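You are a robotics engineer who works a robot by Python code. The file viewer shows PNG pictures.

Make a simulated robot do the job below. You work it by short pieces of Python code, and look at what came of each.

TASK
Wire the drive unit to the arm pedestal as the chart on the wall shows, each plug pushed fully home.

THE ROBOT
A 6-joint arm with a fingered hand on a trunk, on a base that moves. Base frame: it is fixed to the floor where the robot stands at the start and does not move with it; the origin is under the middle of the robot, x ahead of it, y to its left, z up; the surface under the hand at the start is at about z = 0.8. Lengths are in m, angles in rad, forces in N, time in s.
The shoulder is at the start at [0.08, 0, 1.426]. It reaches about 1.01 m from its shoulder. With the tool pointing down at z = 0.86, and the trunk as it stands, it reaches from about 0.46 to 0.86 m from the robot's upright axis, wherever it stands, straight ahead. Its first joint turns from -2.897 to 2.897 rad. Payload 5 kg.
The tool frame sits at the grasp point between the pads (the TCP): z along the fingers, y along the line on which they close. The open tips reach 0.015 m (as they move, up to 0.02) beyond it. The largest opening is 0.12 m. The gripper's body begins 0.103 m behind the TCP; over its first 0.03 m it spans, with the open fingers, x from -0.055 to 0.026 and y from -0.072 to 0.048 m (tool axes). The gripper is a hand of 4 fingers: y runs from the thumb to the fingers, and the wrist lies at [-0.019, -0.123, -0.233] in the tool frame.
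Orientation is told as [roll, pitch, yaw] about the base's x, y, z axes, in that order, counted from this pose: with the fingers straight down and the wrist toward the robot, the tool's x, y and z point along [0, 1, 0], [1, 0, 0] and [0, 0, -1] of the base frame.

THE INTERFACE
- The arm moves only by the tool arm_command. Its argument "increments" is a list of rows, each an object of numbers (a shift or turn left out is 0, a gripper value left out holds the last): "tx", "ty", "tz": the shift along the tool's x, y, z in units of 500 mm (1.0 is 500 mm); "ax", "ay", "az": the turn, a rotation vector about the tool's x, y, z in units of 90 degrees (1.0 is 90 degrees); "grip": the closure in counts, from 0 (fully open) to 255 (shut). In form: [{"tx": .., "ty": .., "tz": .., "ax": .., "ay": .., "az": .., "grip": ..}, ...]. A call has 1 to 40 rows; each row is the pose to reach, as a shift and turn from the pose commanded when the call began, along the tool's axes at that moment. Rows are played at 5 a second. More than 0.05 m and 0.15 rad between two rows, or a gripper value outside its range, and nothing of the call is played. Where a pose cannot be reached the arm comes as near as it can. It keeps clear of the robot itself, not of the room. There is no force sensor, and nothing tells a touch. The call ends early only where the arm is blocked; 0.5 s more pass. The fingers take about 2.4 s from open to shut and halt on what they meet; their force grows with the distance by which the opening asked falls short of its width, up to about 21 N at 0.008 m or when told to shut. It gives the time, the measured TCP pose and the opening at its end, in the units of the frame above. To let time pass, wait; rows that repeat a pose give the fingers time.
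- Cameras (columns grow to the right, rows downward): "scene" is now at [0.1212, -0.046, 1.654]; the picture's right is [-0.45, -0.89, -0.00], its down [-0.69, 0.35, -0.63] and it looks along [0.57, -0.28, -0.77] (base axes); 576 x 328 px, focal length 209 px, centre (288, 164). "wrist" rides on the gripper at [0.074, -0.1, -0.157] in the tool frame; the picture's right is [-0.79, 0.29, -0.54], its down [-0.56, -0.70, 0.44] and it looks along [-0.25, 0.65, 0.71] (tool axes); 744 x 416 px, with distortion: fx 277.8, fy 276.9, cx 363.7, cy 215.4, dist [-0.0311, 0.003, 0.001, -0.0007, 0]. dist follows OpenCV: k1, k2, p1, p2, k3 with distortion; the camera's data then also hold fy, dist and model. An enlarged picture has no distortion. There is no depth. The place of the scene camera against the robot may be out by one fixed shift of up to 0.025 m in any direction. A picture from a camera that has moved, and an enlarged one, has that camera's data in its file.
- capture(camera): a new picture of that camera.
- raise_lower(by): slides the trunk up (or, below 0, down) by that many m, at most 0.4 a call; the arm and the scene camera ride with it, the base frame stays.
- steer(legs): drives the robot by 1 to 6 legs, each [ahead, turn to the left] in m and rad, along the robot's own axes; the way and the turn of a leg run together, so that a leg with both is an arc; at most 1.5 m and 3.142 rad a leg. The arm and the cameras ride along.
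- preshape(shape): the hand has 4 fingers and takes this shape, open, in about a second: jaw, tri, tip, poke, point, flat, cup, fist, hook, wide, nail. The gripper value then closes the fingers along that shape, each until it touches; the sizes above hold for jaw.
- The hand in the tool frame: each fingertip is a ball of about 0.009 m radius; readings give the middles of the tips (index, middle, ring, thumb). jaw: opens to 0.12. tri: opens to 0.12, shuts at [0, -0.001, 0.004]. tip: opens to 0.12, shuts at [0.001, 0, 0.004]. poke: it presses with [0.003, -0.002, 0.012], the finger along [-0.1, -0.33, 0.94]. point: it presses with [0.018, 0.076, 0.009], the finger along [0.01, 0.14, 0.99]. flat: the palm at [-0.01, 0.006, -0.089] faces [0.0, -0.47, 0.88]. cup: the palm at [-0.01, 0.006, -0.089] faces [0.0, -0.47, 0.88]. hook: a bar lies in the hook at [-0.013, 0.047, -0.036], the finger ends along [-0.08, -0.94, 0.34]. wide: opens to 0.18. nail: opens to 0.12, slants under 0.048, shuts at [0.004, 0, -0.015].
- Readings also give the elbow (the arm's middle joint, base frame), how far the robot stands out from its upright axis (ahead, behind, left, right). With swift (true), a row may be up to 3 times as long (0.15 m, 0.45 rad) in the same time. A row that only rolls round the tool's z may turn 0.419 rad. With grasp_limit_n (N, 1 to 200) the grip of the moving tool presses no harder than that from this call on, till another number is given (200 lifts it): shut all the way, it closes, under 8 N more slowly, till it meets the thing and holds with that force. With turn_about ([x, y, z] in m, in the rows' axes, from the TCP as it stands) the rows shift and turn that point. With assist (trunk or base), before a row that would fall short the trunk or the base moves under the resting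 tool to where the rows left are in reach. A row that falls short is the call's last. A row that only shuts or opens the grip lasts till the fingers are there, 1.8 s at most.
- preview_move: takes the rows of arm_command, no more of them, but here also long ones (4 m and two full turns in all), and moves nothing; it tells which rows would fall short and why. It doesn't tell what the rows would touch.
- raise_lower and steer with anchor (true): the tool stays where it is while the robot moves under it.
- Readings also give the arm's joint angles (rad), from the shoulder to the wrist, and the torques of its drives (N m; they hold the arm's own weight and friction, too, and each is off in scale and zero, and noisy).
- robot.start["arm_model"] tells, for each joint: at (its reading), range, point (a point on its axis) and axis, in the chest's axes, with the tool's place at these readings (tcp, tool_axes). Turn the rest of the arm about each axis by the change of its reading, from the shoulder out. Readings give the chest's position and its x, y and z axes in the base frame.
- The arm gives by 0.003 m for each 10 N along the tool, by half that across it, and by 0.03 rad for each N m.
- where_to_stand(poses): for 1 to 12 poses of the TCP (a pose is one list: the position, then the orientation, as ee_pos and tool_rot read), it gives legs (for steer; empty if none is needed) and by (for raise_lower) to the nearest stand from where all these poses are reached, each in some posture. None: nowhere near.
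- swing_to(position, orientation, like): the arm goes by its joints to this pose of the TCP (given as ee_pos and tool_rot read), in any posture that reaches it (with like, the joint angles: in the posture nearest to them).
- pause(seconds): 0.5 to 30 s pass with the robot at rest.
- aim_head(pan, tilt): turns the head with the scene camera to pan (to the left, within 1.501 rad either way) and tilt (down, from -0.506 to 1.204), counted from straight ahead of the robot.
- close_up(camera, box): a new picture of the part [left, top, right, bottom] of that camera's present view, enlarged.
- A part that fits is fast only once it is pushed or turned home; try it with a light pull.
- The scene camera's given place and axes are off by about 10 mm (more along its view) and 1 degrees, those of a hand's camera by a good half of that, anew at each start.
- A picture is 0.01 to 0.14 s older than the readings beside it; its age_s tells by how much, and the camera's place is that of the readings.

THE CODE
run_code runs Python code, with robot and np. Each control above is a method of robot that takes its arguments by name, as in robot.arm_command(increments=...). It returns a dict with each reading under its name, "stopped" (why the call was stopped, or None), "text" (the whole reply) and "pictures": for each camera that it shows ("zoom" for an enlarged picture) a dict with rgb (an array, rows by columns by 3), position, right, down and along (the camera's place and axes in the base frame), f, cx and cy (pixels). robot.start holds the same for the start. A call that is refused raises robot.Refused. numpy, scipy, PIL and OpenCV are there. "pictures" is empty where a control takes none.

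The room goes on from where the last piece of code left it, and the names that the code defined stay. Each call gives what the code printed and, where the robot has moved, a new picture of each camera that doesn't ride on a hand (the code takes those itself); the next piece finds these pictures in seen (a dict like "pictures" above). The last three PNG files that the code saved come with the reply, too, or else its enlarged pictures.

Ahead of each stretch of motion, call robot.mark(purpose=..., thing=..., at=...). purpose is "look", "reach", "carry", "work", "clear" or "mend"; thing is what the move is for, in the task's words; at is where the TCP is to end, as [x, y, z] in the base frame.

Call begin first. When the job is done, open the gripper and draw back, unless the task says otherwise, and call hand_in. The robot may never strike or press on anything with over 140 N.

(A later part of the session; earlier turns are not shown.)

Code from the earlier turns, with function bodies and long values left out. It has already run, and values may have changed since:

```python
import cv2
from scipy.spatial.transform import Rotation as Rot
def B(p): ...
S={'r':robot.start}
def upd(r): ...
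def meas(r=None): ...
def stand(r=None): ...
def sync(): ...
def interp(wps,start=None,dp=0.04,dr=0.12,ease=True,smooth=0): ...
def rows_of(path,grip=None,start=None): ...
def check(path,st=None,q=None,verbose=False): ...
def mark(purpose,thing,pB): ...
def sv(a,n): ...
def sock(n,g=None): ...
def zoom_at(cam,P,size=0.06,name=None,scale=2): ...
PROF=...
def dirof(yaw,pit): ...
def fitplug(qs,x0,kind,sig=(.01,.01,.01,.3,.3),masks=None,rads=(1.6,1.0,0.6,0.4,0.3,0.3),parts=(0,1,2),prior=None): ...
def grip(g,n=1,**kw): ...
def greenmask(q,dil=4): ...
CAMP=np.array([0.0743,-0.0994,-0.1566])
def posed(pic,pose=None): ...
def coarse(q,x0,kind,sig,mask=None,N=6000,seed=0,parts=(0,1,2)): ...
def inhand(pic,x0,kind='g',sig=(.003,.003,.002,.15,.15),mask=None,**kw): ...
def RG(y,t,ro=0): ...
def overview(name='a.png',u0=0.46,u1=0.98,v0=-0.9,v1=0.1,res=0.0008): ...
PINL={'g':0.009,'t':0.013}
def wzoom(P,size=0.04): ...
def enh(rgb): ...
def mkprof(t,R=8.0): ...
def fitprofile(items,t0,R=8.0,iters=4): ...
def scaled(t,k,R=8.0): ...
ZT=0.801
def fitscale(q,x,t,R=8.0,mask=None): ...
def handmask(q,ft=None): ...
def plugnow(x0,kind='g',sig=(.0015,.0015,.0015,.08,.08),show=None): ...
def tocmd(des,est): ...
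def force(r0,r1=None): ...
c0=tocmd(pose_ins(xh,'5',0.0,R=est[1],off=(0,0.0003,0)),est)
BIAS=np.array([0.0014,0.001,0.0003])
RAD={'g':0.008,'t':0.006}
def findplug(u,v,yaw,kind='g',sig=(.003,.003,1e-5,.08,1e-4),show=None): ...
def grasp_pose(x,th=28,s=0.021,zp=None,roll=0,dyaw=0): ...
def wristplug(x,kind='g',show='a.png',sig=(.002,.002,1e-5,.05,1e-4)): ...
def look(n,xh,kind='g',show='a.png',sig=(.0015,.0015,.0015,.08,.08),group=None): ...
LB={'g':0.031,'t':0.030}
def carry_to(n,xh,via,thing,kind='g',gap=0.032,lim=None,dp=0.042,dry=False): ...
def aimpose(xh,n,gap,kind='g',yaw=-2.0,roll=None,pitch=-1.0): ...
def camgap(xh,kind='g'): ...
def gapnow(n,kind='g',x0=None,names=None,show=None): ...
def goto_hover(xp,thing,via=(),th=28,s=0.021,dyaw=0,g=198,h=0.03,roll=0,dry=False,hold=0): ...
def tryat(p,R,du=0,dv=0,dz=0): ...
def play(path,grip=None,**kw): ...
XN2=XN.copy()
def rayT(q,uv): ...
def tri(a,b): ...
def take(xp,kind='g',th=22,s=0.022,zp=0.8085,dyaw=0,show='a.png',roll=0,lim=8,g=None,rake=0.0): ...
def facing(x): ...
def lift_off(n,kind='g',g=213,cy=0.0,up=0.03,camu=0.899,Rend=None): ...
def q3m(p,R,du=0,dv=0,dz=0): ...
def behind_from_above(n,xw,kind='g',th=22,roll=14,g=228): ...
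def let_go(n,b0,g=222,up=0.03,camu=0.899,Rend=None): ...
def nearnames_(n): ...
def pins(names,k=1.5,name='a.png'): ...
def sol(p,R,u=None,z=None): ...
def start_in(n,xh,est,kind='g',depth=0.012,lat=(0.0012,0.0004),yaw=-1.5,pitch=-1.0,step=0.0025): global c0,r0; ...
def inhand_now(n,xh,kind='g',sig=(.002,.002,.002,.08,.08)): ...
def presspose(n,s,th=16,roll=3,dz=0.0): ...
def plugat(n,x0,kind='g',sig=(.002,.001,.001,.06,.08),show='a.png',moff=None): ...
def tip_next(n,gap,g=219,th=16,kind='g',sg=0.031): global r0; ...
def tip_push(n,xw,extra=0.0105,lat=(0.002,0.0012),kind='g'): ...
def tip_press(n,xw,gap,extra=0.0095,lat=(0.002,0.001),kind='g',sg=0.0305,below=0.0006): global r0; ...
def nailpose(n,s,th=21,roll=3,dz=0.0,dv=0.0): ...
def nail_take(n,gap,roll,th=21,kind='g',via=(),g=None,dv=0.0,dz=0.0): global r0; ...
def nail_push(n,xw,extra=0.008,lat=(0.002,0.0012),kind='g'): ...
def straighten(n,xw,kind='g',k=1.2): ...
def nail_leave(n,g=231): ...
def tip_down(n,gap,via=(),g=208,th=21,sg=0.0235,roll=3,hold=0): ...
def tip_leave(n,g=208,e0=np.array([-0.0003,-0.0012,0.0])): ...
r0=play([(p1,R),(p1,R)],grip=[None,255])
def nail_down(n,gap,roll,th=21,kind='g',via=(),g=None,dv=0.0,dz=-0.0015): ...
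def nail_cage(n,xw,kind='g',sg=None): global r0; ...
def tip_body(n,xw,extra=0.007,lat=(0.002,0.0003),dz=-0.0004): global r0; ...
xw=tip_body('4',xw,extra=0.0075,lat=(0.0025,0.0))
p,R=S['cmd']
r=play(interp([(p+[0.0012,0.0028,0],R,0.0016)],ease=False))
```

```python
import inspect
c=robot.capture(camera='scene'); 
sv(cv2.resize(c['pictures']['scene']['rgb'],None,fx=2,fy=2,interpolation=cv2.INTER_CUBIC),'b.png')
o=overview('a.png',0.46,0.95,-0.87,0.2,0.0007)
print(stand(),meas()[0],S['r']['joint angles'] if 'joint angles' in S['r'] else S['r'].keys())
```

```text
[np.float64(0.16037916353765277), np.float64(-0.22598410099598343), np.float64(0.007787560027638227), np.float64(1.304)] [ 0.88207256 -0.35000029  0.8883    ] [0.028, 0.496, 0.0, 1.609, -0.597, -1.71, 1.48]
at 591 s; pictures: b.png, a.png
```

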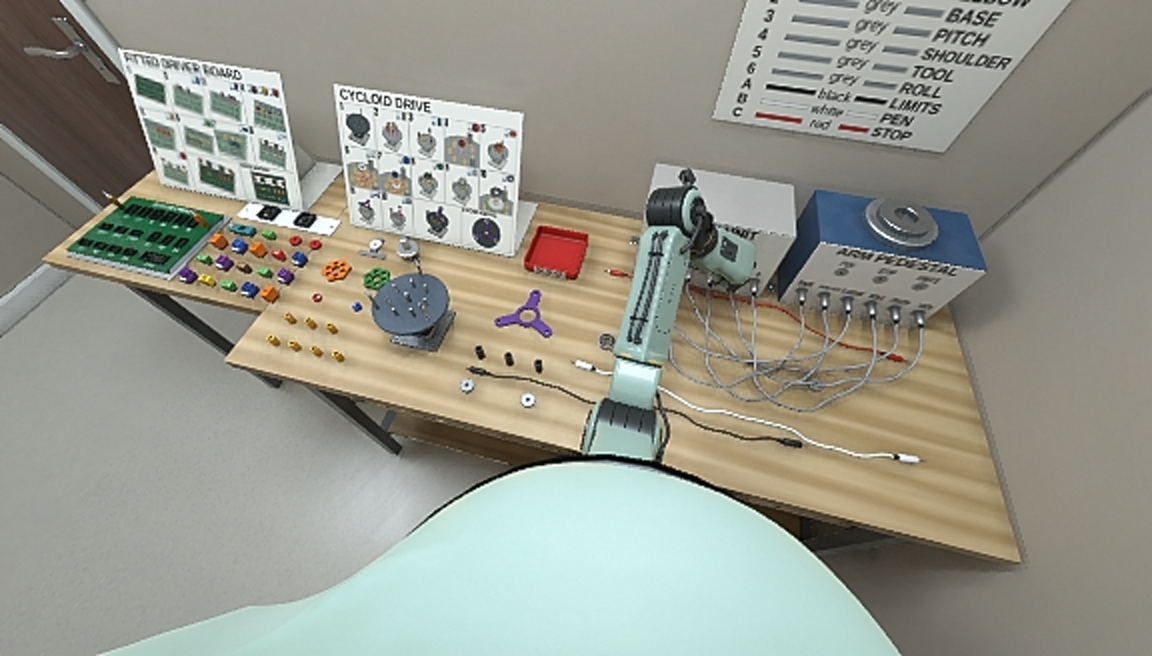

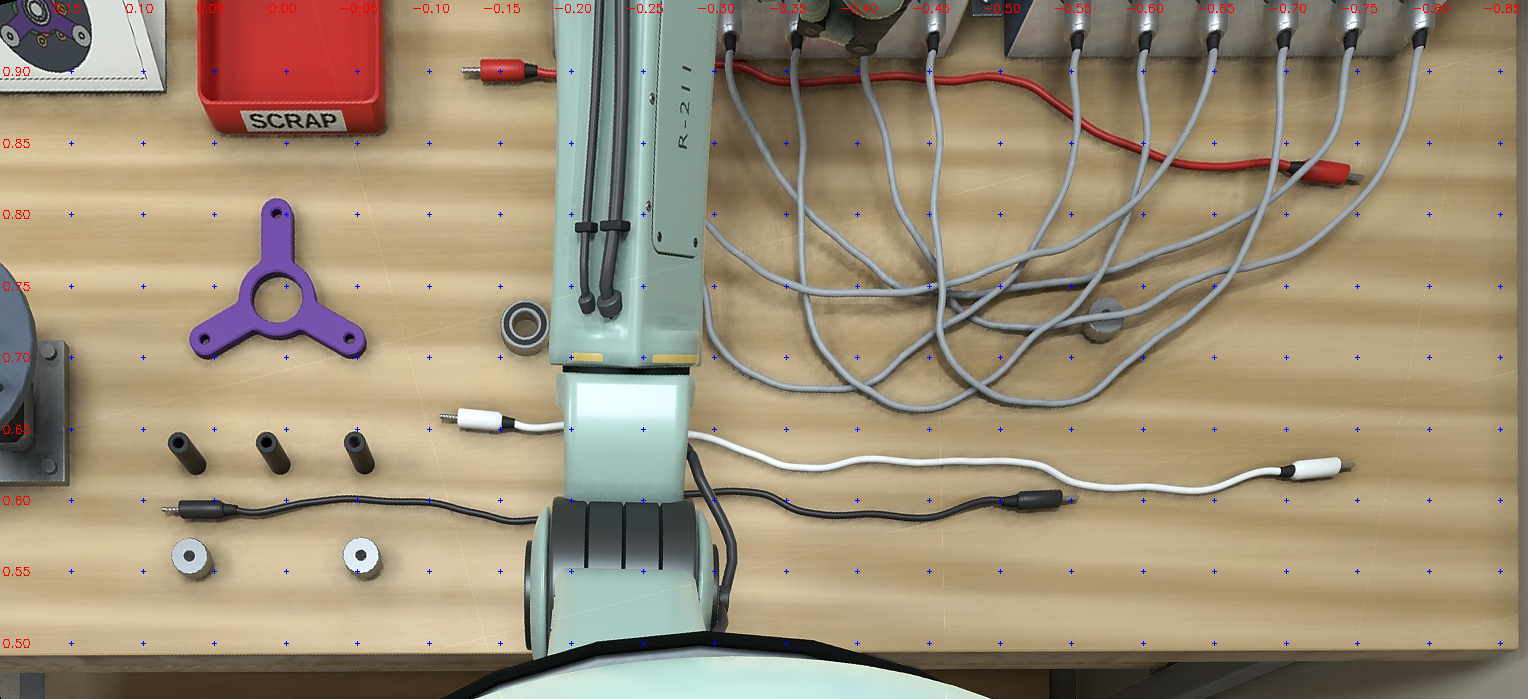

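```python
ims=[]
for P in [(0.657,-0.135),(0.622,-0.72),(0.593,0.06),(0.60,-0.53),(0.90,-0.15),(0.83,-0.73)]:
    z=zoom_at('scene',np.r_[P,0.807],0.05); im=z['rgb']; ims.append(cv2.resize(im,(576,328)))
sv(np.vstack([np.hstack(ims[:3]),np.hstack(ims[3:])]),'a.png')
xwL=findplug(0.657,-0.12,87,'t'); xwR=findplug(0.624,-0.738,-84,'t')
xwL[:2]-=[0.007,0.002]
pg,Rg=grasp_pose(xwL,21,0.021,0.8075)
for dz in (0,0.05,0.1): print(dz,tryat(pg,Rg,dz=dz),tryat(pg+[0,0,0.05],Rg,dz=dz))
for n in ('B','PEN','C','STOP','A','LIMITS'):
    p,R=aimpose(XN2,n,-0.016,'t'); print(n,[q3m(p,R,dz=dz) for dz in (0,0.05,0.1,0.15)])
print(S['r']['fingertips']); print(type(S['wt']),len(S['wt']),[type(a) for a in S['wt']])
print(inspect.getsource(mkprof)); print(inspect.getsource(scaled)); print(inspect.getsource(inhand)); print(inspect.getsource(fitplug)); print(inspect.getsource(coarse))
```

```text
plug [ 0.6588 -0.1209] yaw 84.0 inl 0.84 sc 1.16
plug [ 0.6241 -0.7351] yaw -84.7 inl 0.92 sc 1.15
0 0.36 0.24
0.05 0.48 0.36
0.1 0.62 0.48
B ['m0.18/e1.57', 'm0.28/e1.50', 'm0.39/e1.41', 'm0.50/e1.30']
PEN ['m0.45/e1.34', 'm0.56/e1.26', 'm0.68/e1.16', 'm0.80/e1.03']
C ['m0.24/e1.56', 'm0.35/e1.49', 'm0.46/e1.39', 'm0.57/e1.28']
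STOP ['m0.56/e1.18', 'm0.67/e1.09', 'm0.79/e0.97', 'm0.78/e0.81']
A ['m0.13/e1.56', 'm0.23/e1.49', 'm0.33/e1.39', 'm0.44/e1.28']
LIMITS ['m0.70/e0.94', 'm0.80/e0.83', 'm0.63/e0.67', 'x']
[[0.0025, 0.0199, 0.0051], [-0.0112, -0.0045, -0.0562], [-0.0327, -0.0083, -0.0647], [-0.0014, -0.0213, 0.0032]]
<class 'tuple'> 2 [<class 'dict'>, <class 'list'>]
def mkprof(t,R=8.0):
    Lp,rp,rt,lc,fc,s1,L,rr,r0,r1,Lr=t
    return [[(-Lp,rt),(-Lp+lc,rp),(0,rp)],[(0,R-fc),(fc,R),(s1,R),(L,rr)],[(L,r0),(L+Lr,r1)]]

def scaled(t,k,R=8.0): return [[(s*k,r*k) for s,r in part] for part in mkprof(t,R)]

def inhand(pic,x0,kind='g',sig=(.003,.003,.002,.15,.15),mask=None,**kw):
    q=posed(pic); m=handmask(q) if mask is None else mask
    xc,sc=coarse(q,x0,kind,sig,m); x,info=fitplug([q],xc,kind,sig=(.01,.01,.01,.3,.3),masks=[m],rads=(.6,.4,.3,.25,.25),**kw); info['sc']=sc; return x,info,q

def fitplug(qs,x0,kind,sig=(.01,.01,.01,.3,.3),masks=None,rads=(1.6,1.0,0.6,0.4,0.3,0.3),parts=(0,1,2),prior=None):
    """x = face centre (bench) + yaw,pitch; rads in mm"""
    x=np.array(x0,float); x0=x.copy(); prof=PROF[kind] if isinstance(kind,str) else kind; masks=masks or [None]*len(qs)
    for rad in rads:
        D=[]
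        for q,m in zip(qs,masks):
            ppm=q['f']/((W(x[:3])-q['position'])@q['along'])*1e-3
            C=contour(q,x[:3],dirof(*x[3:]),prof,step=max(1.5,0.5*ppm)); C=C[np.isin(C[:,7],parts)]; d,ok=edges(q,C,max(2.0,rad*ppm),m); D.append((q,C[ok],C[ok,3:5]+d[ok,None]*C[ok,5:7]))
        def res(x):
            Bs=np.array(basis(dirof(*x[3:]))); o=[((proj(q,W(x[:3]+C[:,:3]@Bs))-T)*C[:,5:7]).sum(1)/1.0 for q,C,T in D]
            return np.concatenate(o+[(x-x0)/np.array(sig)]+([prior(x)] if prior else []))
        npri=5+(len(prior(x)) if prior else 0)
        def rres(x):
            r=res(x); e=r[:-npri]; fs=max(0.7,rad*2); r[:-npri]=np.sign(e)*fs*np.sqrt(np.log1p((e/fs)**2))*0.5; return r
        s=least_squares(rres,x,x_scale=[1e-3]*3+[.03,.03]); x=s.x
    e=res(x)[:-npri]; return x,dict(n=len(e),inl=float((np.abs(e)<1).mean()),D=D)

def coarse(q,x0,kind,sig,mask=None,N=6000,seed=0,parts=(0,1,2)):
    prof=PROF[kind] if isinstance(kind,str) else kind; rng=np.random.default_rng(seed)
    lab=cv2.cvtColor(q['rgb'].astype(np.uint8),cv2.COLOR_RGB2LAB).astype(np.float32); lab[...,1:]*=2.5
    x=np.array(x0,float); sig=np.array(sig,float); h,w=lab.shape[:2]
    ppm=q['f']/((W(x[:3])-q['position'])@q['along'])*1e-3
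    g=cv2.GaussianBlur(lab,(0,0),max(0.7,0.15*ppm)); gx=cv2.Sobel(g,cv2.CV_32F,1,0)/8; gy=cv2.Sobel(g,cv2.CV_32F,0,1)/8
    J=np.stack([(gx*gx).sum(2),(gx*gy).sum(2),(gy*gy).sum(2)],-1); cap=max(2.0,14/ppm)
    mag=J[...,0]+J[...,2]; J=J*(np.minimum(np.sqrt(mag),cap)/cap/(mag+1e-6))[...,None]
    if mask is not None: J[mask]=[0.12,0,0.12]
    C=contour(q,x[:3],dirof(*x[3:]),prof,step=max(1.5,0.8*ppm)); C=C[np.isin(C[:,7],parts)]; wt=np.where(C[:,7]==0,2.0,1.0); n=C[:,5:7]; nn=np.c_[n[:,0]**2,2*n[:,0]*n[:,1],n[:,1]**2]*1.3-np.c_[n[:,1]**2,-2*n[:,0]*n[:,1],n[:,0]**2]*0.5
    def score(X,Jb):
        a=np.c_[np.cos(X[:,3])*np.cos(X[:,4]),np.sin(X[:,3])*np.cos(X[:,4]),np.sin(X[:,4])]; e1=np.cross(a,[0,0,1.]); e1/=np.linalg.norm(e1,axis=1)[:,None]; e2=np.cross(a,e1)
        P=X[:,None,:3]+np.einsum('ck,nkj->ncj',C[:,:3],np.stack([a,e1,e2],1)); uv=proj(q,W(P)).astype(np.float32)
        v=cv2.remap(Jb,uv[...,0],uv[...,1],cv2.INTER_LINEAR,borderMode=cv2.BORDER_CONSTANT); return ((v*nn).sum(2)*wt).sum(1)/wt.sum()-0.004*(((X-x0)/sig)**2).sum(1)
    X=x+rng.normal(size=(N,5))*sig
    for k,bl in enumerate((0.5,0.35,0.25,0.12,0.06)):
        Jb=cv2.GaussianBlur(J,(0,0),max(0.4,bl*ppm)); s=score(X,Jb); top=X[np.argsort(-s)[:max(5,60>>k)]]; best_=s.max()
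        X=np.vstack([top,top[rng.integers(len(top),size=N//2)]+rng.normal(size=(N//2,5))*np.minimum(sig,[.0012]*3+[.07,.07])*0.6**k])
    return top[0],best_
at 591 s; pictures: scene, a.png
```

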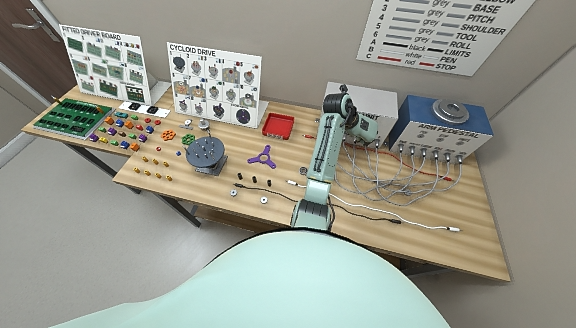

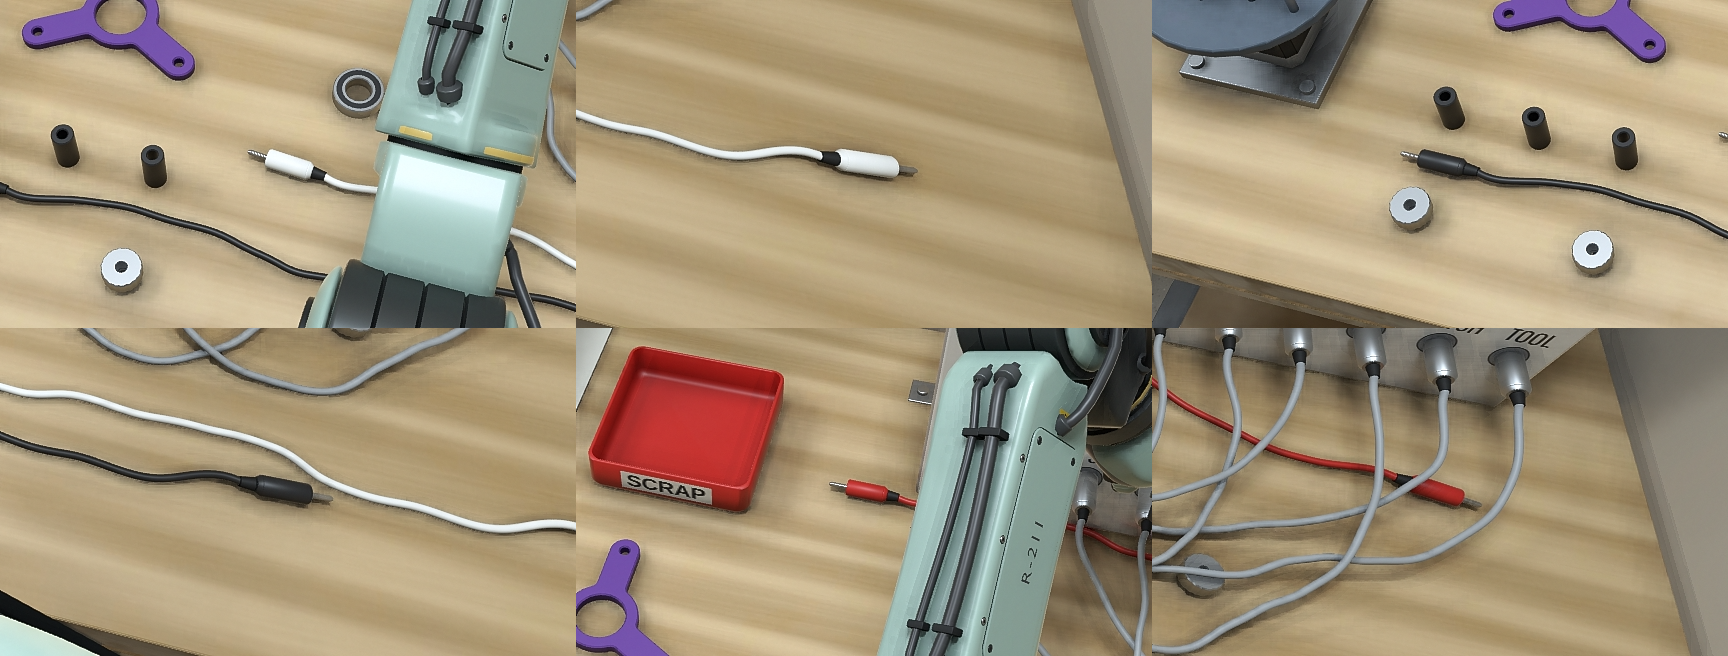

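```python
S['what']='white lead, plug for B'
pg,Rg=grasp_pose(xwL,21,0.021,0.8075)
mark('reach',S['what'],pg)
p0,R0=S['cmd']; z0=stand()[3]
upd(robot.raise_lower(by=0.08)); print(S['r']['stopped'],stand(),meas()[0],meas()[0]-p0)
sync()
path=interp([(S['cmd'][0]+[-0.04,0.01,0.01],RG(8,21,2)),(pg+[0.02,-0.02,0.12],RG(75,21)),(pg+[0,0,0.08],Rg)],dp=0.042,dr=0.135,smooth=2); check(path)
play(path)
upd(robot.preshape(shape='nail')); print(S['r']['fingertips'],meas()[0]-S['cmd'][0])
goto_hover(xwL,S['what'],th=21,s=0.021,g=214)
print(S['r']['fingertips'])
xwL=wristplug(xwL,'t',sig=(.003,.003,1e-5,.06,1e-4))
```

```text
None [np.float64(0.16171007123182152), np.float64(-0.22589090920663277), np.float64(0.007816050423362104), np.float64(1.3846)] [ 0.88383898 -0.3489374   0.9672    ] [ 0.00075689 -0.00218798  0.0799    ]
rows 25 min margin -0.10 max joint step 1.62 end q [ 0.03 -0.22  2.21  0.25 -1.3   0.23]
Traceback (most recent call last):
  File "code270", line 9, in <module>
    play(path)
    ~~~~^^^^^^
  File "code119", line 6, in play
    if not t.startswith('every'): raise RuntimeError('not moved: '+t[:330])
                                  ^^^^^^^^^^^^^^^^^^^^^^^^^^^^^^^^^^^^^^^^^
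RuntimeError: not moved: would fall short: row 20, 21, 22, 23, 24, 25 (row 20: joint 5 at its end (1 is at the shoulder); short by 0.029 m and 0.14 rad; the last pose is in reach with the trunk moved by 0.1 m; with assist the robot looks for a place from which the rows are in reach)
fingertips at the last pose, as now bent (base frame): [[0.479, -0.762,
at 592 s; pictures: scene
```

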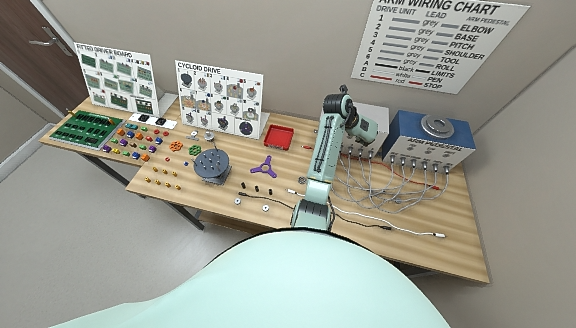

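```python
print(pg,xwL); qs=check(path,verbose=True)
print(robot.preview_move(increments=rows_of(path))['text'])
print([ (j['range']) for j in robot.start['arm_model']['joints']] if 'joints' in robot.start['arm_model'] else robot.start['arm_model'])
```

```text
[ 0.6489794  -0.14253383  0.79147522] [ 6.51823027e-01 -1.22870067e-01  8.06999016e-01  1.46688770e+00
 -5.23338745e-05]
0 [ 0.882 -0.349  0.968] [ 0.06  0.85  1.04 -0.32 -2.11  3.1 ] -0.1
1 [ 0.88  -0.348  0.968] [ 0.04  0.82  1.09 -0.36 -2.11  3.  ] -0.1
2 [ 0.878 -0.347  0.969] [ 0.03  0.78  1.15 -0.43 -2.11  2.85] -0.1
3 [ 0.875 -0.347  0.97 ] [ 0.02  0.75  1.22 -0.48 -2.1   2.7 ] -0.09
4 [ 0.872 -0.346  0.97 ] [ 0.01  0.71  1.29 -0.53 -2.08  2.56] -0.07
5 [ 0.868 -0.345  0.971] [-0.    0.67  1.36 -0.58 -2.05  2.41] -0.05
6 [ 0.865 -0.344  0.972] [-0.01  0.63  1.43 -0.61 -2.02  2.27] -0.02
7 [ 0.862 -0.344  0.973] [-0.01  0.59  1.49 -0.63 -1.99  2.13] 0.02
8 [ 0.859 -0.343  0.973] [-0.01  0.55  1.55 -0.65 -1.95  1.99] 0.06
9 [ 0.856 -0.342  0.974] [-0.01  0.51  1.61 -0.65 -1.9   1.86] 0.1
10 [ 0.853 -0.341  0.975] [-0.    0.48  1.67 -0.64 -1.86  1.72] 0.15
11 [ 0.85  -0.341  0.976] [ 0.01  0.44  1.72 -0.62 -1.81  1.59] 0.19
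12 [ 0.846 -0.339  0.976] [ 0.02  0.41  1.77 -0.6  -1.77  1.46] 0.24
13 [ 0.838 -0.332  0.974] [ 0.02  0.37  1.83 -0.56 -1.73  1.33] 0.28
14 [ 0.824 -0.319  0.97 ] [ 0.03  0.31  1.91 -0.5  -1.69  1.23] 0.32
15 [ 0.806 -0.301  0.963] [ 0.02  0.24  2.   -0.43 -1.65  1.13] 0.36
16 [ 0.786 -0.281  0.955] [ 0.02  0.16  2.07 -0.36 -1.61  1.03] 0.4
17 [ 0.766 -0.26   0.948] [ 0.02  0.1   2.13 -0.28 -1.56  0.93] 0.43
18 [ 0.746 -0.24   0.94 ] [ 0.02  0.03  2.18 -0.2  -1.52  0.83] 0.38
19 [ 0.726 -0.22   0.933] [ 0.02 -0.03  2.22 -0.12 -1.48  0.72] 0.34
20 [ 0.706 -0.2    0.925] [ 0.02 -0.08  2.25 -0.03 -1.45  0.61] 0.31
21 [ 0.687 -0.181  0.916] [ 0.03 -0.13  2.27  0.06 -1.41  0.5 ] 0.3
22 [ 0.67  -0.164  0.903] [ 0.03 -0.17  2.26  0.15 -1.38  0.37] 0.31
23 [ 0.658 -0.151  0.887] [ 0.04 -0.2   2.24  0.22 -1.34  0.27] 0.33
24 [ 0.649 -0.143  0.871] [ 0.03 -0.22  2.21  0.25 -1.3   0.23] 0.35
rows 25 min margin -0.10 max joint step 1.62 end q [ 0.03 -0.22  2.21  0.25 -1.3   0.23]
would fall short: row 20, 21, 22, 23, 24, 25 (row 20: joint 5 at its end (1 is at the shoulder); short by 0.029 m and 0.14 rad; the last pose is in reach with the trunk moved by 0.1 m; with assist the robot looks for a place from which the rows are in reach)
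fingertips at the last pose, as now bent (base frame): [[0.479, -0.762, 0.942], [0.504, -0.777, 1.002], [0.525, -0.788, 1.006], [0.467, -0.798, 0.957]]
{'at': [0.99815, 0.9615, 0.0, 1.50884, 0.59132, -2.00765, -0.61558], 'range': [[-2.86234, 2.86234], [-1.15192, 2.16421], [0.0, 0.0], [0.03491, 2.56563], [-2.86234, 2.86234], [-2.00713, 2.00713], [-3.00197, 3.00197]], 'point': [[0.0799, 0.0003, 0.1051], [0.0799, 0.0003, 0.0001], [0.1342, -0.0839, -0.0698], [0.2728, -0.299, -0.2011], [0.3259, -0.3813, -0.14], [0.4037, -0.502, 0.0411], [0.4458, -0.5021, -0.0149]], 'axis': [[0.0001, -0.0002, -1.0], [-0.8405, -0.5419, 0.0], [0.0, 0.0, 0.0], [-0.8405, -0.5419, 0.0], [0.3369, -0.5225, 0.7833], [-0.4612, -0.8168, -0.3466], [0.6013, -0.0004, -0.7991]], 'slides': [False, False, False, False, False, False, False], 'tcp': [0.5265, -0.4828, -0.192], 'tool_axes': [[-0.0003, 1.0, -0.0008], [1.0, 0.0003, -0.0007], [-0.0007, -0.0008, -1.0]]}
at 592 s; pictures: scene
```

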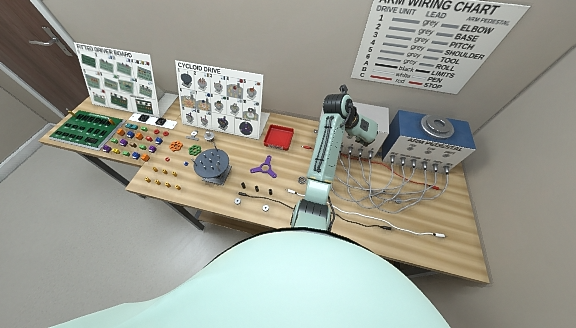

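```python
import types,dis
used={}
def gl(code,acc):
    for i in dis.get_instructions(code):
        if i.opname=='LOAD_GLOBAL': acc.add(i.argval)
    for k in code.co_consts:
        if isinstance(k,types.CodeType): gl(k,acc)
for nm,fn in list(globals().items()):
    if isinstance(fn,types.FunctionType) and fn.__globals__ is globals():
        acc=set(); gl(fn.__code__,acc)
        for a_ in acc:
            if a_ in globals() and not callable(globals()[a_]) and not isinstance(globals()[a_],types.ModuleType): used.setdefault(a_,[]).append(nm)
for k_,v_ in sorted(used.items()): print(k_,v_[:6])
```

```text
AX ['fk']
BIAS ['pivot', 'grasp_pose', 'wristplug', 'take', 'local_bias', 'behind_pose']
BOXW ['wz']
CAL ['fix', 'bundle']
CAMLOG ['wcap']
CAMP ['posed', 'camgap', 'lift_off', 'pins', 'facing', 'let_go']
CAMR ['posed']
DONE ['seat', 'nearnames', 'tail', 'nearnames_']
FREE ['bundle']
G ['sock', 'bundle', 'locate']
GK ['bundle']
JI ['fk', 'ik', 'margin', 'best', 'check', 'force']
L1 ['ik_all']
L2 ['ik_all']
LB ['behind_pose', 'go_behind', 'press2', 'behind_from_above', 'nail_take', 'nail_push']
NAMES_D ['sock', 'addsocks', 'seesocks', 'scenefix', 'seat', 'nearnames']
NAMES_P ['sock', 'addsocks', 'seesocks', 'scenefix', 'seat', 'nearnames']
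NC ['nailpose']
OBS ['addsocks', 'bundle', 'seesocks', 'locate']
PIN ['tcp_for']
PINL ['pose_ins', 'state', 'tailview', 'aimpose', 'start_in', 'camgap']
PROF ['fitplug', 'overlay', 'coarse']
PT ['fk']
PTS ['bundle']
QR ['ik', 'margin']
R ['tool_onx', 'rayT']
R0 ['rpy2R', 'R2rpy']
RAD ['findplug', 'take']
RB ['B', 'W', 'meas', 'camtool', 'posed', 'toolpose']
RING ['locate']
ROLL ['aimpose', 'camgap']
Rs ['at_ball']
Rt0 ['fk']
Rz ['ik_all']
S ['best', 'upd', 'meas', 'stand', 'sync', 'interp']
Sh ['ik_all']
TIPC ['presspose']
UB ['tip_next', 'nail_take', 'tip_down', 'nail_down']
Wtool ['ik_all']
ZT ['findplug', 'grasp_pose']
a1 ['ik_all']
a2 ['ik_all']
c0 ['goto_depth', 'probe']
ft ['at_ball']
p ['tool_onx', 'rayT']
q0 ['fk']
r0 ['probe', 'pivot', 'adv', 'start_in', 'press1', 'press2']
ref ['probe']
robot ['cu', 'tiles', 'play', 'mark', 'wcap', 'zoom_at']
tcp0 ['fk']
xh ['probe']
at 592 s; pictures: none, as the robot has not moved
```

```python
R0=np.array([[0,1,0],[1,0,0],[0,0,-1.]]).T
pm_,Rm_=meas(); print(pm_,(Rot.from_matrix(Rm_@RG(0,21,3).T).as_rotvec()*1e3).round(1))
assert Rot.from_matrix(Rm_@RG(0,21,3).T).magnitude()<0.03
sync()
path=interp([(S['cmd'][0]+[-0.04,0.01,0.01],RG(8,21,2)),(pg+[0.02,-0.02,0.12],RG(75,21)),(pg+[0,0,0.08],Rg)],dp=0.042,dr=0.135,smooth=2); check(path)
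play(path)
upd(robot.preshape(shape='nail')); print(S['r']['fingertips'],meas()[0]-S['cmd'][0])
goto_hover(xwL,S['what'],th=21,s=0.021,g=214)
print(S['r']['fingertips'])
xwL=wristplug(xwL,'t',sig=(.003,.003,1e-5,.06,1e-4))
```

```text
[ 0.88383898 -0.3489374   0.9672    ] [ 0.6 -0.5 -1.5]
rows 13 min margin 0.29 max joint step 0.13 end q [ 0.03 -0.22  2.21  0.25 -1.3   0.23]
t 595.3 at [ 0.6453 -0.141   0.8737] err mm [-3.7  1.5  2.2] mrad [ 2.2 -3.2  1.6] open 0.0242
[[0.0005, 0.0667, 0.0043], [-0.0117, -0.0042, -0.0553], [-0.0327, -0.0083, -0.0647], [-0.0003, -0.0696, 0.0026]] [-0.0036984   0.0013256   0.00212478]
rows 4 min margin 0.41 max joint step 0.09 end q [ 0.03 -0.26  2.01  0.27 -1.07  0.16]
t 597.4 at [ 0.6465 -0.1417  0.8244] err mm [-2.5  0.9  1.4] mrad [ 5.3 -1.6 -0.4] open 0.0604
[[0.0006, 0.0382, -0.0048], [-0.0117, -0.0042, -0.0553], [-0.0327, -0.0083, -0.0647], [0.0011, -0.0397, -0.0044]]
wrist plug [ 0.6527 -0.1217] yaw 84.5 moved [0.8 1.1] inl 0.63 sc 1.15
at 598 s; pictures: scene, a.png
```

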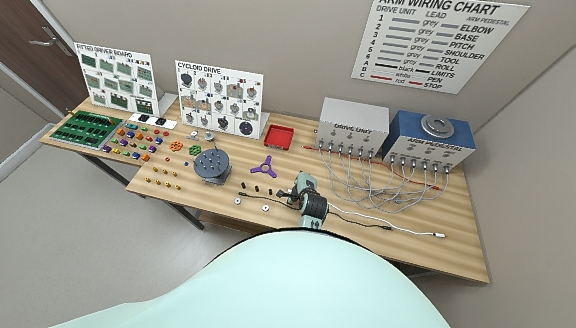

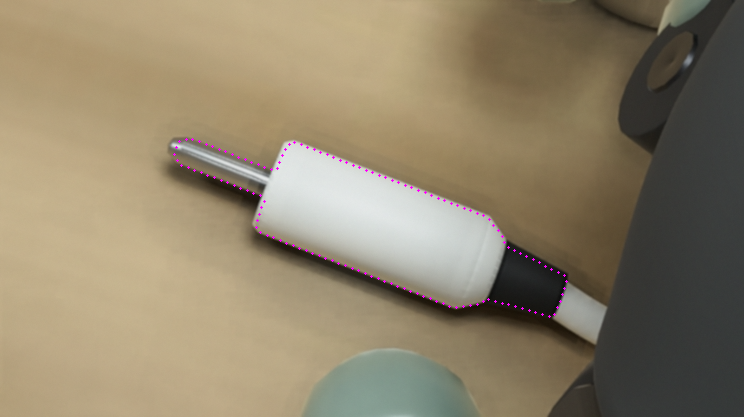

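```python
S['wt2']=(posed(wzoom(xwL[:3]-0.012*dirof(xwL[3],0),0.045),(S['cmd'][0]+BIAS,S['cmd'][1])),xwL.copy())
xh=take(xwL,'t',th=21,s=0.021,zp=0.807,g=214)
```

```text
t 599.6 at [ 0.6476 -0.1399  0.7957] err mm [-2.4  1.5  4.7] mrad [ 2.3 -2.2  0.6] open 0.0215
  tips [0.0048, 0.0203, -0.0151] [0.0038, -0.0203, -0.0171] F [ 1.6 -0.1 -4.8]
t 600.3 open 0.0124 [0.0053, 0.0143, -0.0151] [0.0029, -0.0172, -0.0167] None
t 601.1 open 0.0079 [0.0066, 0.0095, -0.0149] [0.0029, -0.0148, -0.0184] None
  F [ 1.2  0.3 -3.4]
face [23.5 -6.4 -8.5] yaw,tilt [-4.2 20.3] pinch s 20.6 off [-0.5 -2.3  1. ]
  n 175 inl 0.87 sc 0.94 tips [0.0066, 0.0095, -0.0149] [0.0029, -0.0148, -0.0184]
at 601 s; pictures: scene, a.png
```

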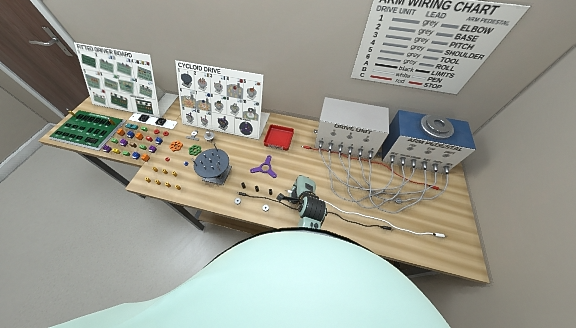

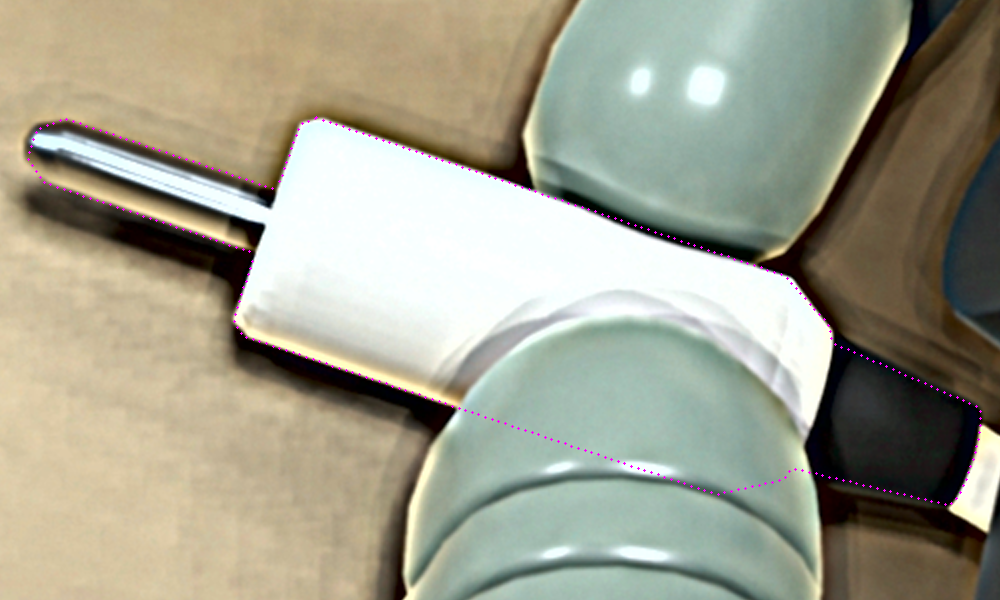

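```python
t0_=[13,1.75,0.8,1.2,0.7,27,30,4.3,3.5,2.7,9]
qa_=S['qh']; qb_,xb_=S['wt2']
print(S['wt'][1])
items=[(qa_,xh,handmask(qa_)),(qb_,xb_,greenmask(qb_))]
tt,xs_,inl=fitprofile(items,t0_,R=6.0); print(tt.round(2),inl,[x.round(4) for x in xs_])
# scale, from the plug lying on the bench, with the measured hand pose
qm_=posed(wzoom(xwL[:3]-0.012*dirof(xwL[3],0),0.04),meas())
pm_,Rm_=meas(); a_=Rm_@dirof(*xs_[0][3:]); f_=pm_+Rm_@xs_[0][:3]; print('in-hand fit -> bench',f_,np.degrees(np.arcsin(a_[2])))
x_=np.r_[f_[:2],ZT+0.006,np.arctan2(a_[1],a_[0]),0]; 
ray_=f_-B(qm_['position']); x_[:3]=B(qm_['position'])+ray_*(ZT+0.006-B(qm_['position'])[2])/ray_[2]
print(fitscale(qm_,x_,tt,R=6.0,mask=greenmask(qm_,3)))
print(fitscale(qb_,xb_,tt,R=6.0,mask=greenmask(qb_,3)))
```

```text
[[0.0051, 0.0104, -0.0152], [-0.0109, -0.0025, -0.0699], [-0.0344, -0.0049, -0.0784], [0.0031, -0.0133, -0.0171]]
[13.11  1.68  0.93  1.56  0.84 27.02 29.78  4.19  3.92  2.73  8.84] 0.990234375 [array([ 0.0239, -0.0071, -0.0095, -0.0713,  0.3599]), array([ 0.6505, -0.1212,  0.8113,  1.4786, -0.0028])]
in-hand fit -> bench [ 0.64198457 -0.12138668  0.81115393] 0.4641686363974065
(array([ 0.64460666, -0.12142954,  0.807     ,  1.53690347,  0.        ]), np.float64(1.0259238674203064), np.float64(-0.0027869647848313057), np.float64(0.9276018099547512))
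(array([ 6.52853035e-01, -1.21244838e-01,  8.06996409e-01,  1.47974126e+00,
       -4.12529218e-05]), np.float64(1.0230912243828427), np.float64(0.05352940622201843), np.float64(0.9366515837104072))
at 601 s; pictures: 2469_zoom.png
```

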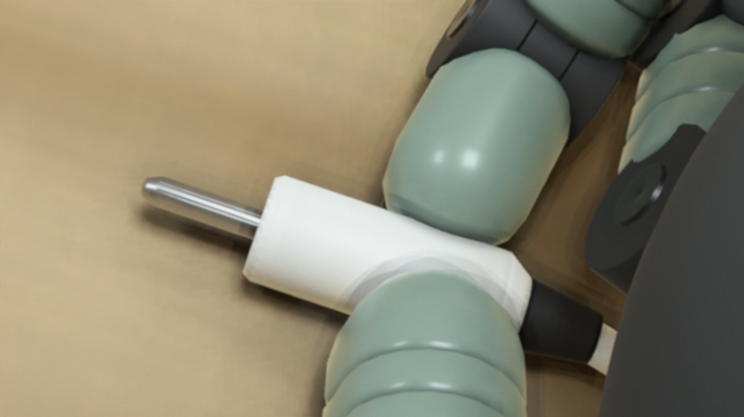

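```python
TT=tt.copy(); KT=1.027
def setthin(k):
    PROF['t']=scaled(TT,k,6.0); PINL['t']=TT[0]*k*1e-3; RAD['t']=0.006*k; LB['t']=TT[6]*k*1e-3
setthin(KT)
xh=xs_[0].copy(); xh[:3]=CAMP+(xh[:3]-CAMP)*KT
xh=plugnow(xh,'t',sig=(.001,.001,.001,.04,.04))
p,R=S['cmd']
via=[(p+[0,0,0.016],R,0.008),(p+[0.0,-0.015,0.06],R,0.025),(np.array([0.70,-0.24,0.965]),RG(50,21,2))]
ok=carry_to('B',xh,via,'white lead, plug for B','t',gap=0.03,lim=12)
if ok:
    grip(255,grasp_limit_n=200)
    xh,est=look('B',xh,'t',sig=(.002,.002,.002,.08,.1))
```

```text
face [22.5 -4.4 -5.5] yaw,tilt [-4.  20.8] pinch s 20.6 off [-1.5 -0.4  3.8]
  n 178 inl 0.99 sc 0.99 tips [0.0066, 0.0095, -0.0149] [0.0029, -0.0148, -0.0184]
rows 22 min margin 0.19 max joint step 0.20 end q [-0.01  0.52  1.42 -0.59 -1.67  1.68]
t 605.8 at [ 0.8406 -0.3276  0.9129] err mm [-1.4  1.4  2.5] mrad [ 1.2 -1.9 -0.5] open 0.0034
t 606.4 open 0.0032 [0.0052, 0.009, -0.014] [0.0032, -0.0155, -0.0171] None
  rings [('B', 60, 0.27), ('A', 60, 0.22), ('C', 60, 0.27)] corr [ 0.2  0.   1.2  0.9 -1.3 -0.7] r 11.001 b 0.03
face [22.9 -3.1 -3.9] yaw,tilt [-0.3 19.2] pinch s 21.5 off [-1.6  0.2  4.5]
  n 177 inl 0.98 sc 0.99 tips [0.0052, 0.009, -0.014] [0.0032, -0.0155, -0.0171]
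tip-socket [-31.4  -2.5   0.1] dir deg [-5.6  0.4] p-cmd [-0.7  0.6  1.5] rot [ 0.8 -3.3  0.5]
at 606 s; pictures: scene, a.png
```

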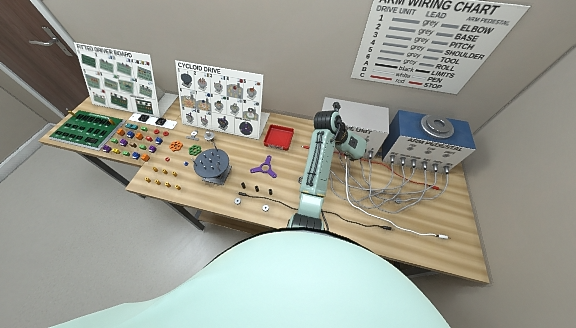

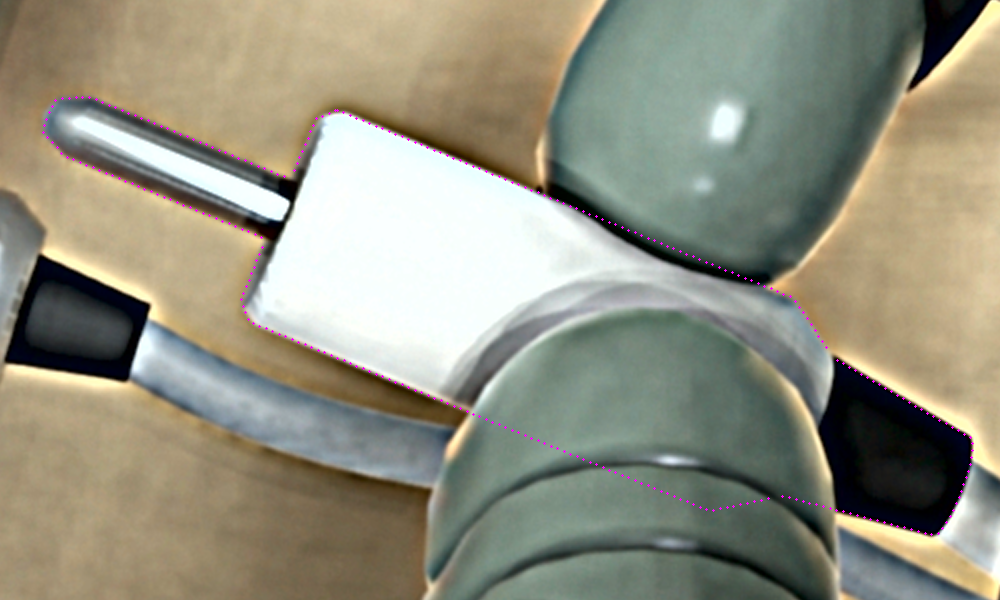

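```python
print('camgap',camgap(xh,'t'))
def line_up(n,xh,est,kind='t',yaw=-1.0,pitch=-0.7,show='a.png'):
    global r0
    gp=max(0.004,camgap(xh,kind)); c=tocmd(aimpose(xh,n,gp,kind,yaw=yaw,pitch=pitch),est); mark('work',S['what'],c[0]+[gp+PINL[kind],0,0])
    play(interp([(c[0],c[1],0.007)],ease=False,dr=0.03)); xh,est=look(n,xh,kind,show=None,sig=(.001,.001,.001,.04,.04)); r0=S['r']
    if show: sv(cv2.resize(enh(wzoom(sock(n)-[0.01,0,0],0.035)['rgb']),None,fx=1.6,fy=1.6,interpolation=cv2.INTER_CUBIC),show)
    return xh,est
def enter(n,xh,est,kind='t',depth=0.005,lat=(0,0),step=0.002,adj=(0,0)):
    global c0
    tipt=xh[:3]+PINL[kind]*dirof(*xh[3:]); d=sock(n)-(est[0]+est[1]@tipt)
    if np.hypot(d[1],d[2])>0.003: print('too far off',d); return False
    d=d+[0,adj[0],adj[1]]
    p,R=S['cmd']; c0=(p+d,R); S['bias']=est[0]-p; S['moff']=est[0]-meas()[0]; S['u0']=meas()[0][0]+d[0]
    wps=[(p+d-[0.002,0,0],R,0.005),(p+d+[min(depth,0.004),0,0],R,step)]
    if depth>0.004: wps+=[(p+d+[depth,lat[0],lat[1]],R,step*1.25)]
    r=play(interp(wps,ease=False)); print('F',force(r0).round(1),'hand %.1f'%((meas()[0][0]-S['u0'])*1e3),r['fingertips'][0],r['fingertips'][3]); return True
S['what']='white lead, plug into B'
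xh,est=line_up('B',xh,est)
```

```text
camgap 0.004995506926485756
t 607.6 at [ 0.8669 -0.3301  0.9117] err mm [-1.3 -0.8  0.7] mrad [-4.9 -2.5  2.2] open 0.0026
  rings [('B', 60, 0.29), ('A', 60, 0.2), ('C', 60, 0.26)] corr [ 0.2 -1.4  0.8  3.2 -0.4  0.1] r 11.003 b 0.04
face [23.  -3.1 -3.9] yaw,tilt [-0.2 19.3] pinch s 21.5 off [-1.5 -0.5  4.3]
  n 168 inl 0.95 sc 0.94 tips [0.0052, 0.009, -0.014] [0.0031, -0.0141, -0.0166]
tip-socket [-4.9 -0.4 -1.3] dir deg [-1.1 -0.8] p-cmd [-0.6  0.2  0.3] rot [-5.1 -3.2  0.6]
at 608 s; pictures: scene, a.png
```

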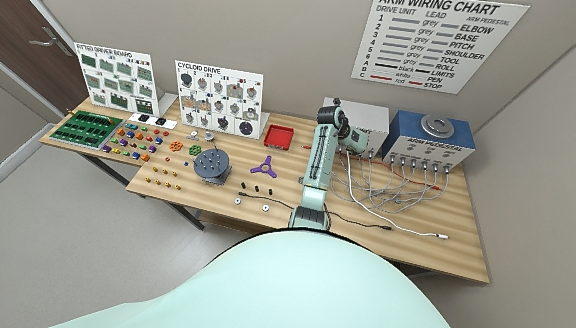

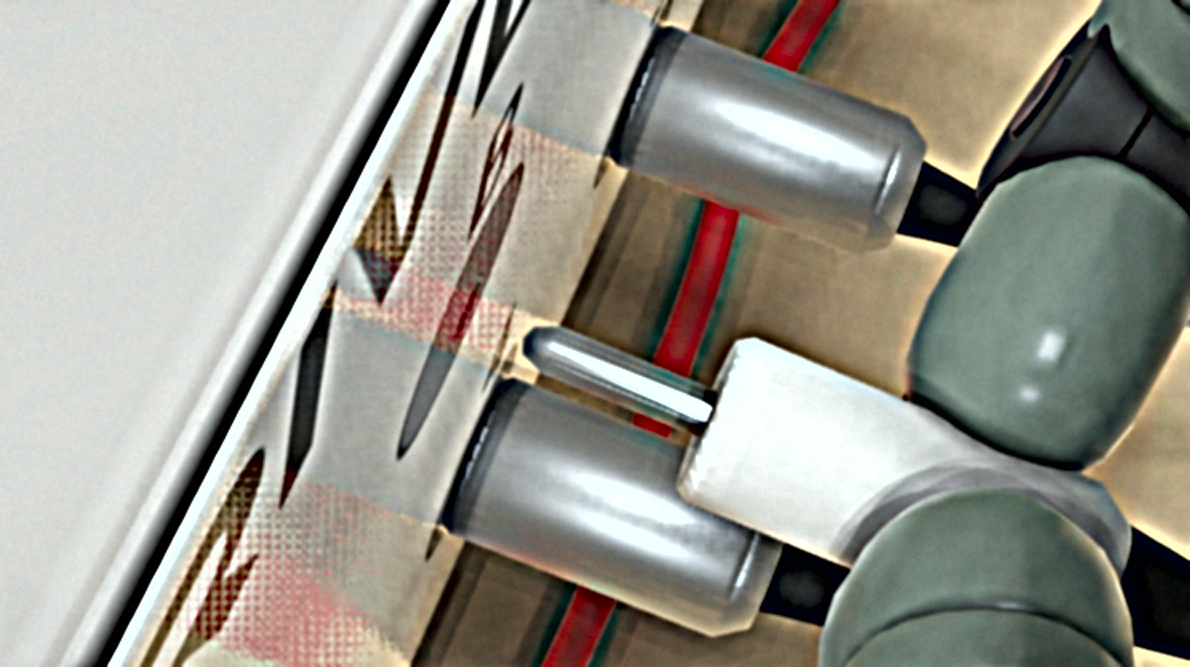

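```python
enter('B',xh,est,depth=0.006)
x2=inhand_now('B',xh,'t')
```

```text
t 609.1 at [ 0.8768 -0.3286  0.9134] err mm [-2.3  0.3  1.1] mrad [-1.8 -1.6 -0.8] open 0.0031
F [3.  0.1 0.9] hand 5.0 [0.0052, 0.009, -0.014] [0.0031, -0.0141, -0.0166]
face [22.1 -2.9 -3.9] yaw,tilt [-0.5 19.3] pinch s 20.8 off [-1.6 -0.1  4.6]
  face-socket [-9.2  1.1  0.3] dir [-0.8 -0.9] n 113 inl 0.97
at 609 s; pictures: scene, a.png
```

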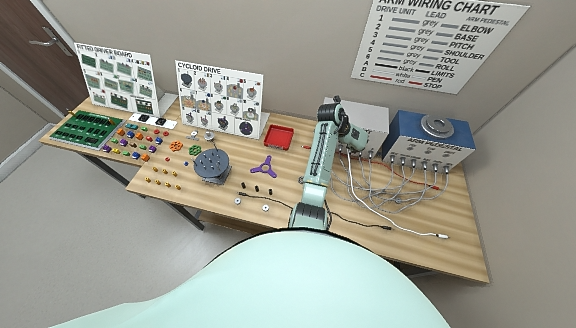

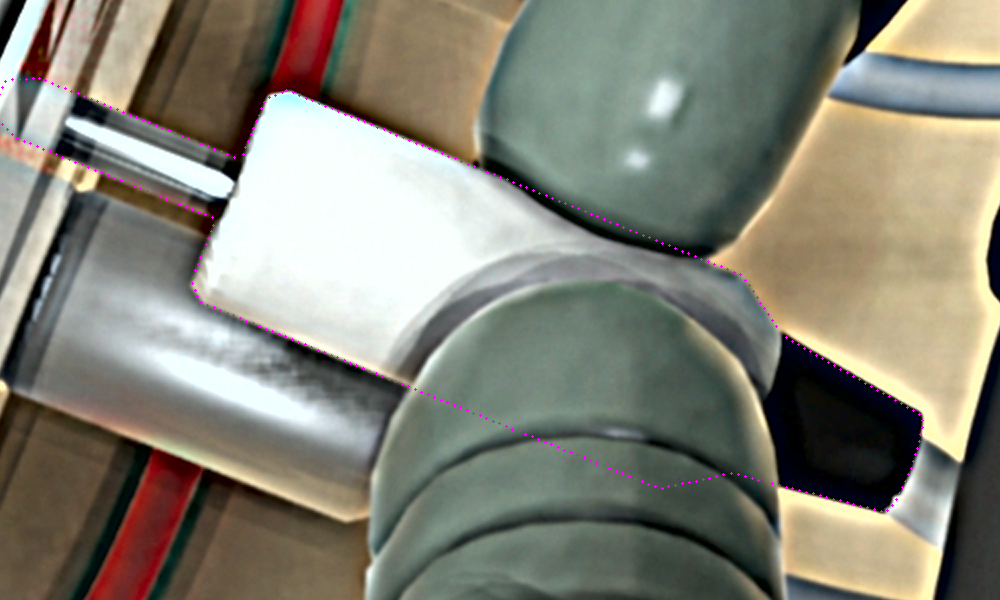

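```python
def push(n,d,lat=(0,0),step=0.0025):
    p,R=S['cmd']; r=play(interp([(p+[d,lat[0],lat[1]],R,step)],ease=False)); print('F',force(r0).round(1),'hand %.1f'%((meas()[0][0]-S['u0'])*1e3),r['fingertips'][0],r['fingertips'][3])
push('B',0.0115,(0.0003,0.0002))
x2=inhand_now('B',x2,'t')
```

```text
t 610.6 at [ 0.8848 -0.3288  0.913 ] err mm [-5.8 -0.2  0.5] mrad [-1.8 -1.6 -2.8] open 0.0017
F [12.6  0.  -0.1] hand 13.0 [0.0063, 0.0087, -0.0141] [0.0015, -0.0126, -0.0164]
face [19.9 -2.7 -4.8] yaw,tilt [-1.9 18.1] pinch s 18.5 off [-1.5 -0.1  4.7]
  face-socket [-3.6  0.7  0.1] dir [0.2 0.4] n 116 inl 0.95
at 611 s; pictures: scene, a.png
```

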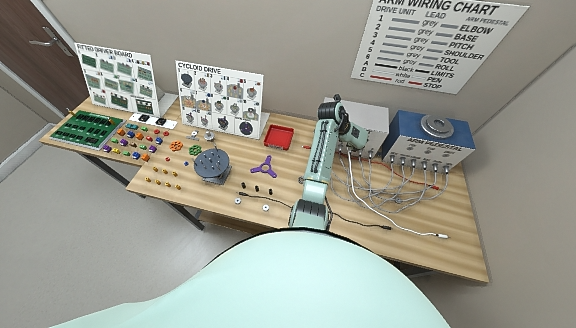

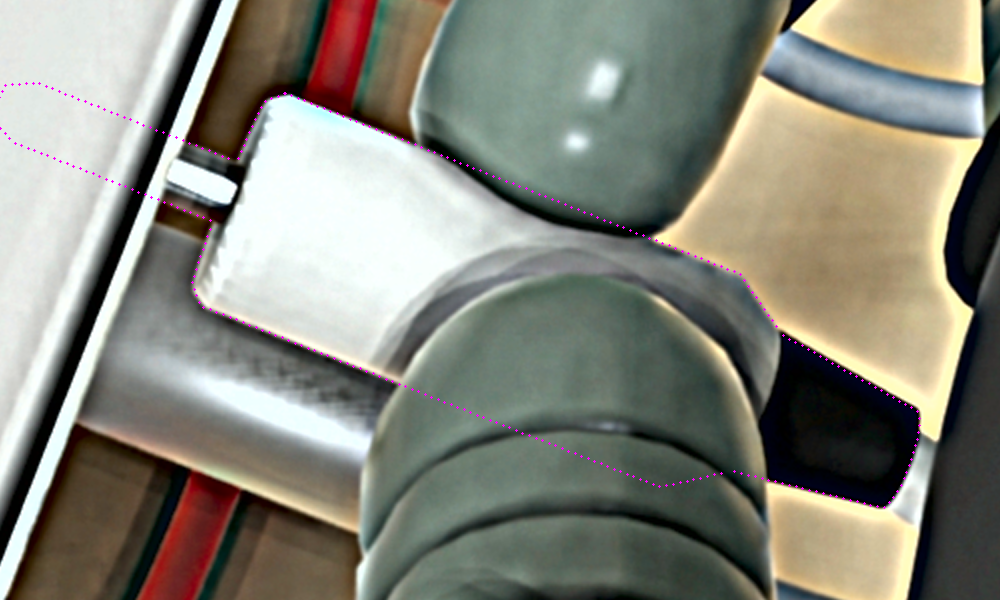

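```python
push('B',0.0065,(0.0003,0.0003))
x2=inhand_now('B',x2,'t')
```

```text
t 611.4 at [ 0.8894 -0.3292  0.9136] err mm [-7.7 -1.   0.8] mrad [-4.8 -1.5 -2.7] open 0.002
F [16.5  0.8  1. ] hand 17.6 [0.0063, 0.0087, -0.0141] [0.0015, -0.0126, -0.0164]
face [17.5 -2.5 -5.6] yaw,tilt [-5.4 12.9] pinch s 15.4 off [-1.3  0.9  6.2]
  face-socket [-1.5  0.2  0.6] dir [3.3 5.9] n 94 inl 0.93
at 611 s; pictures: scene, a.png
```

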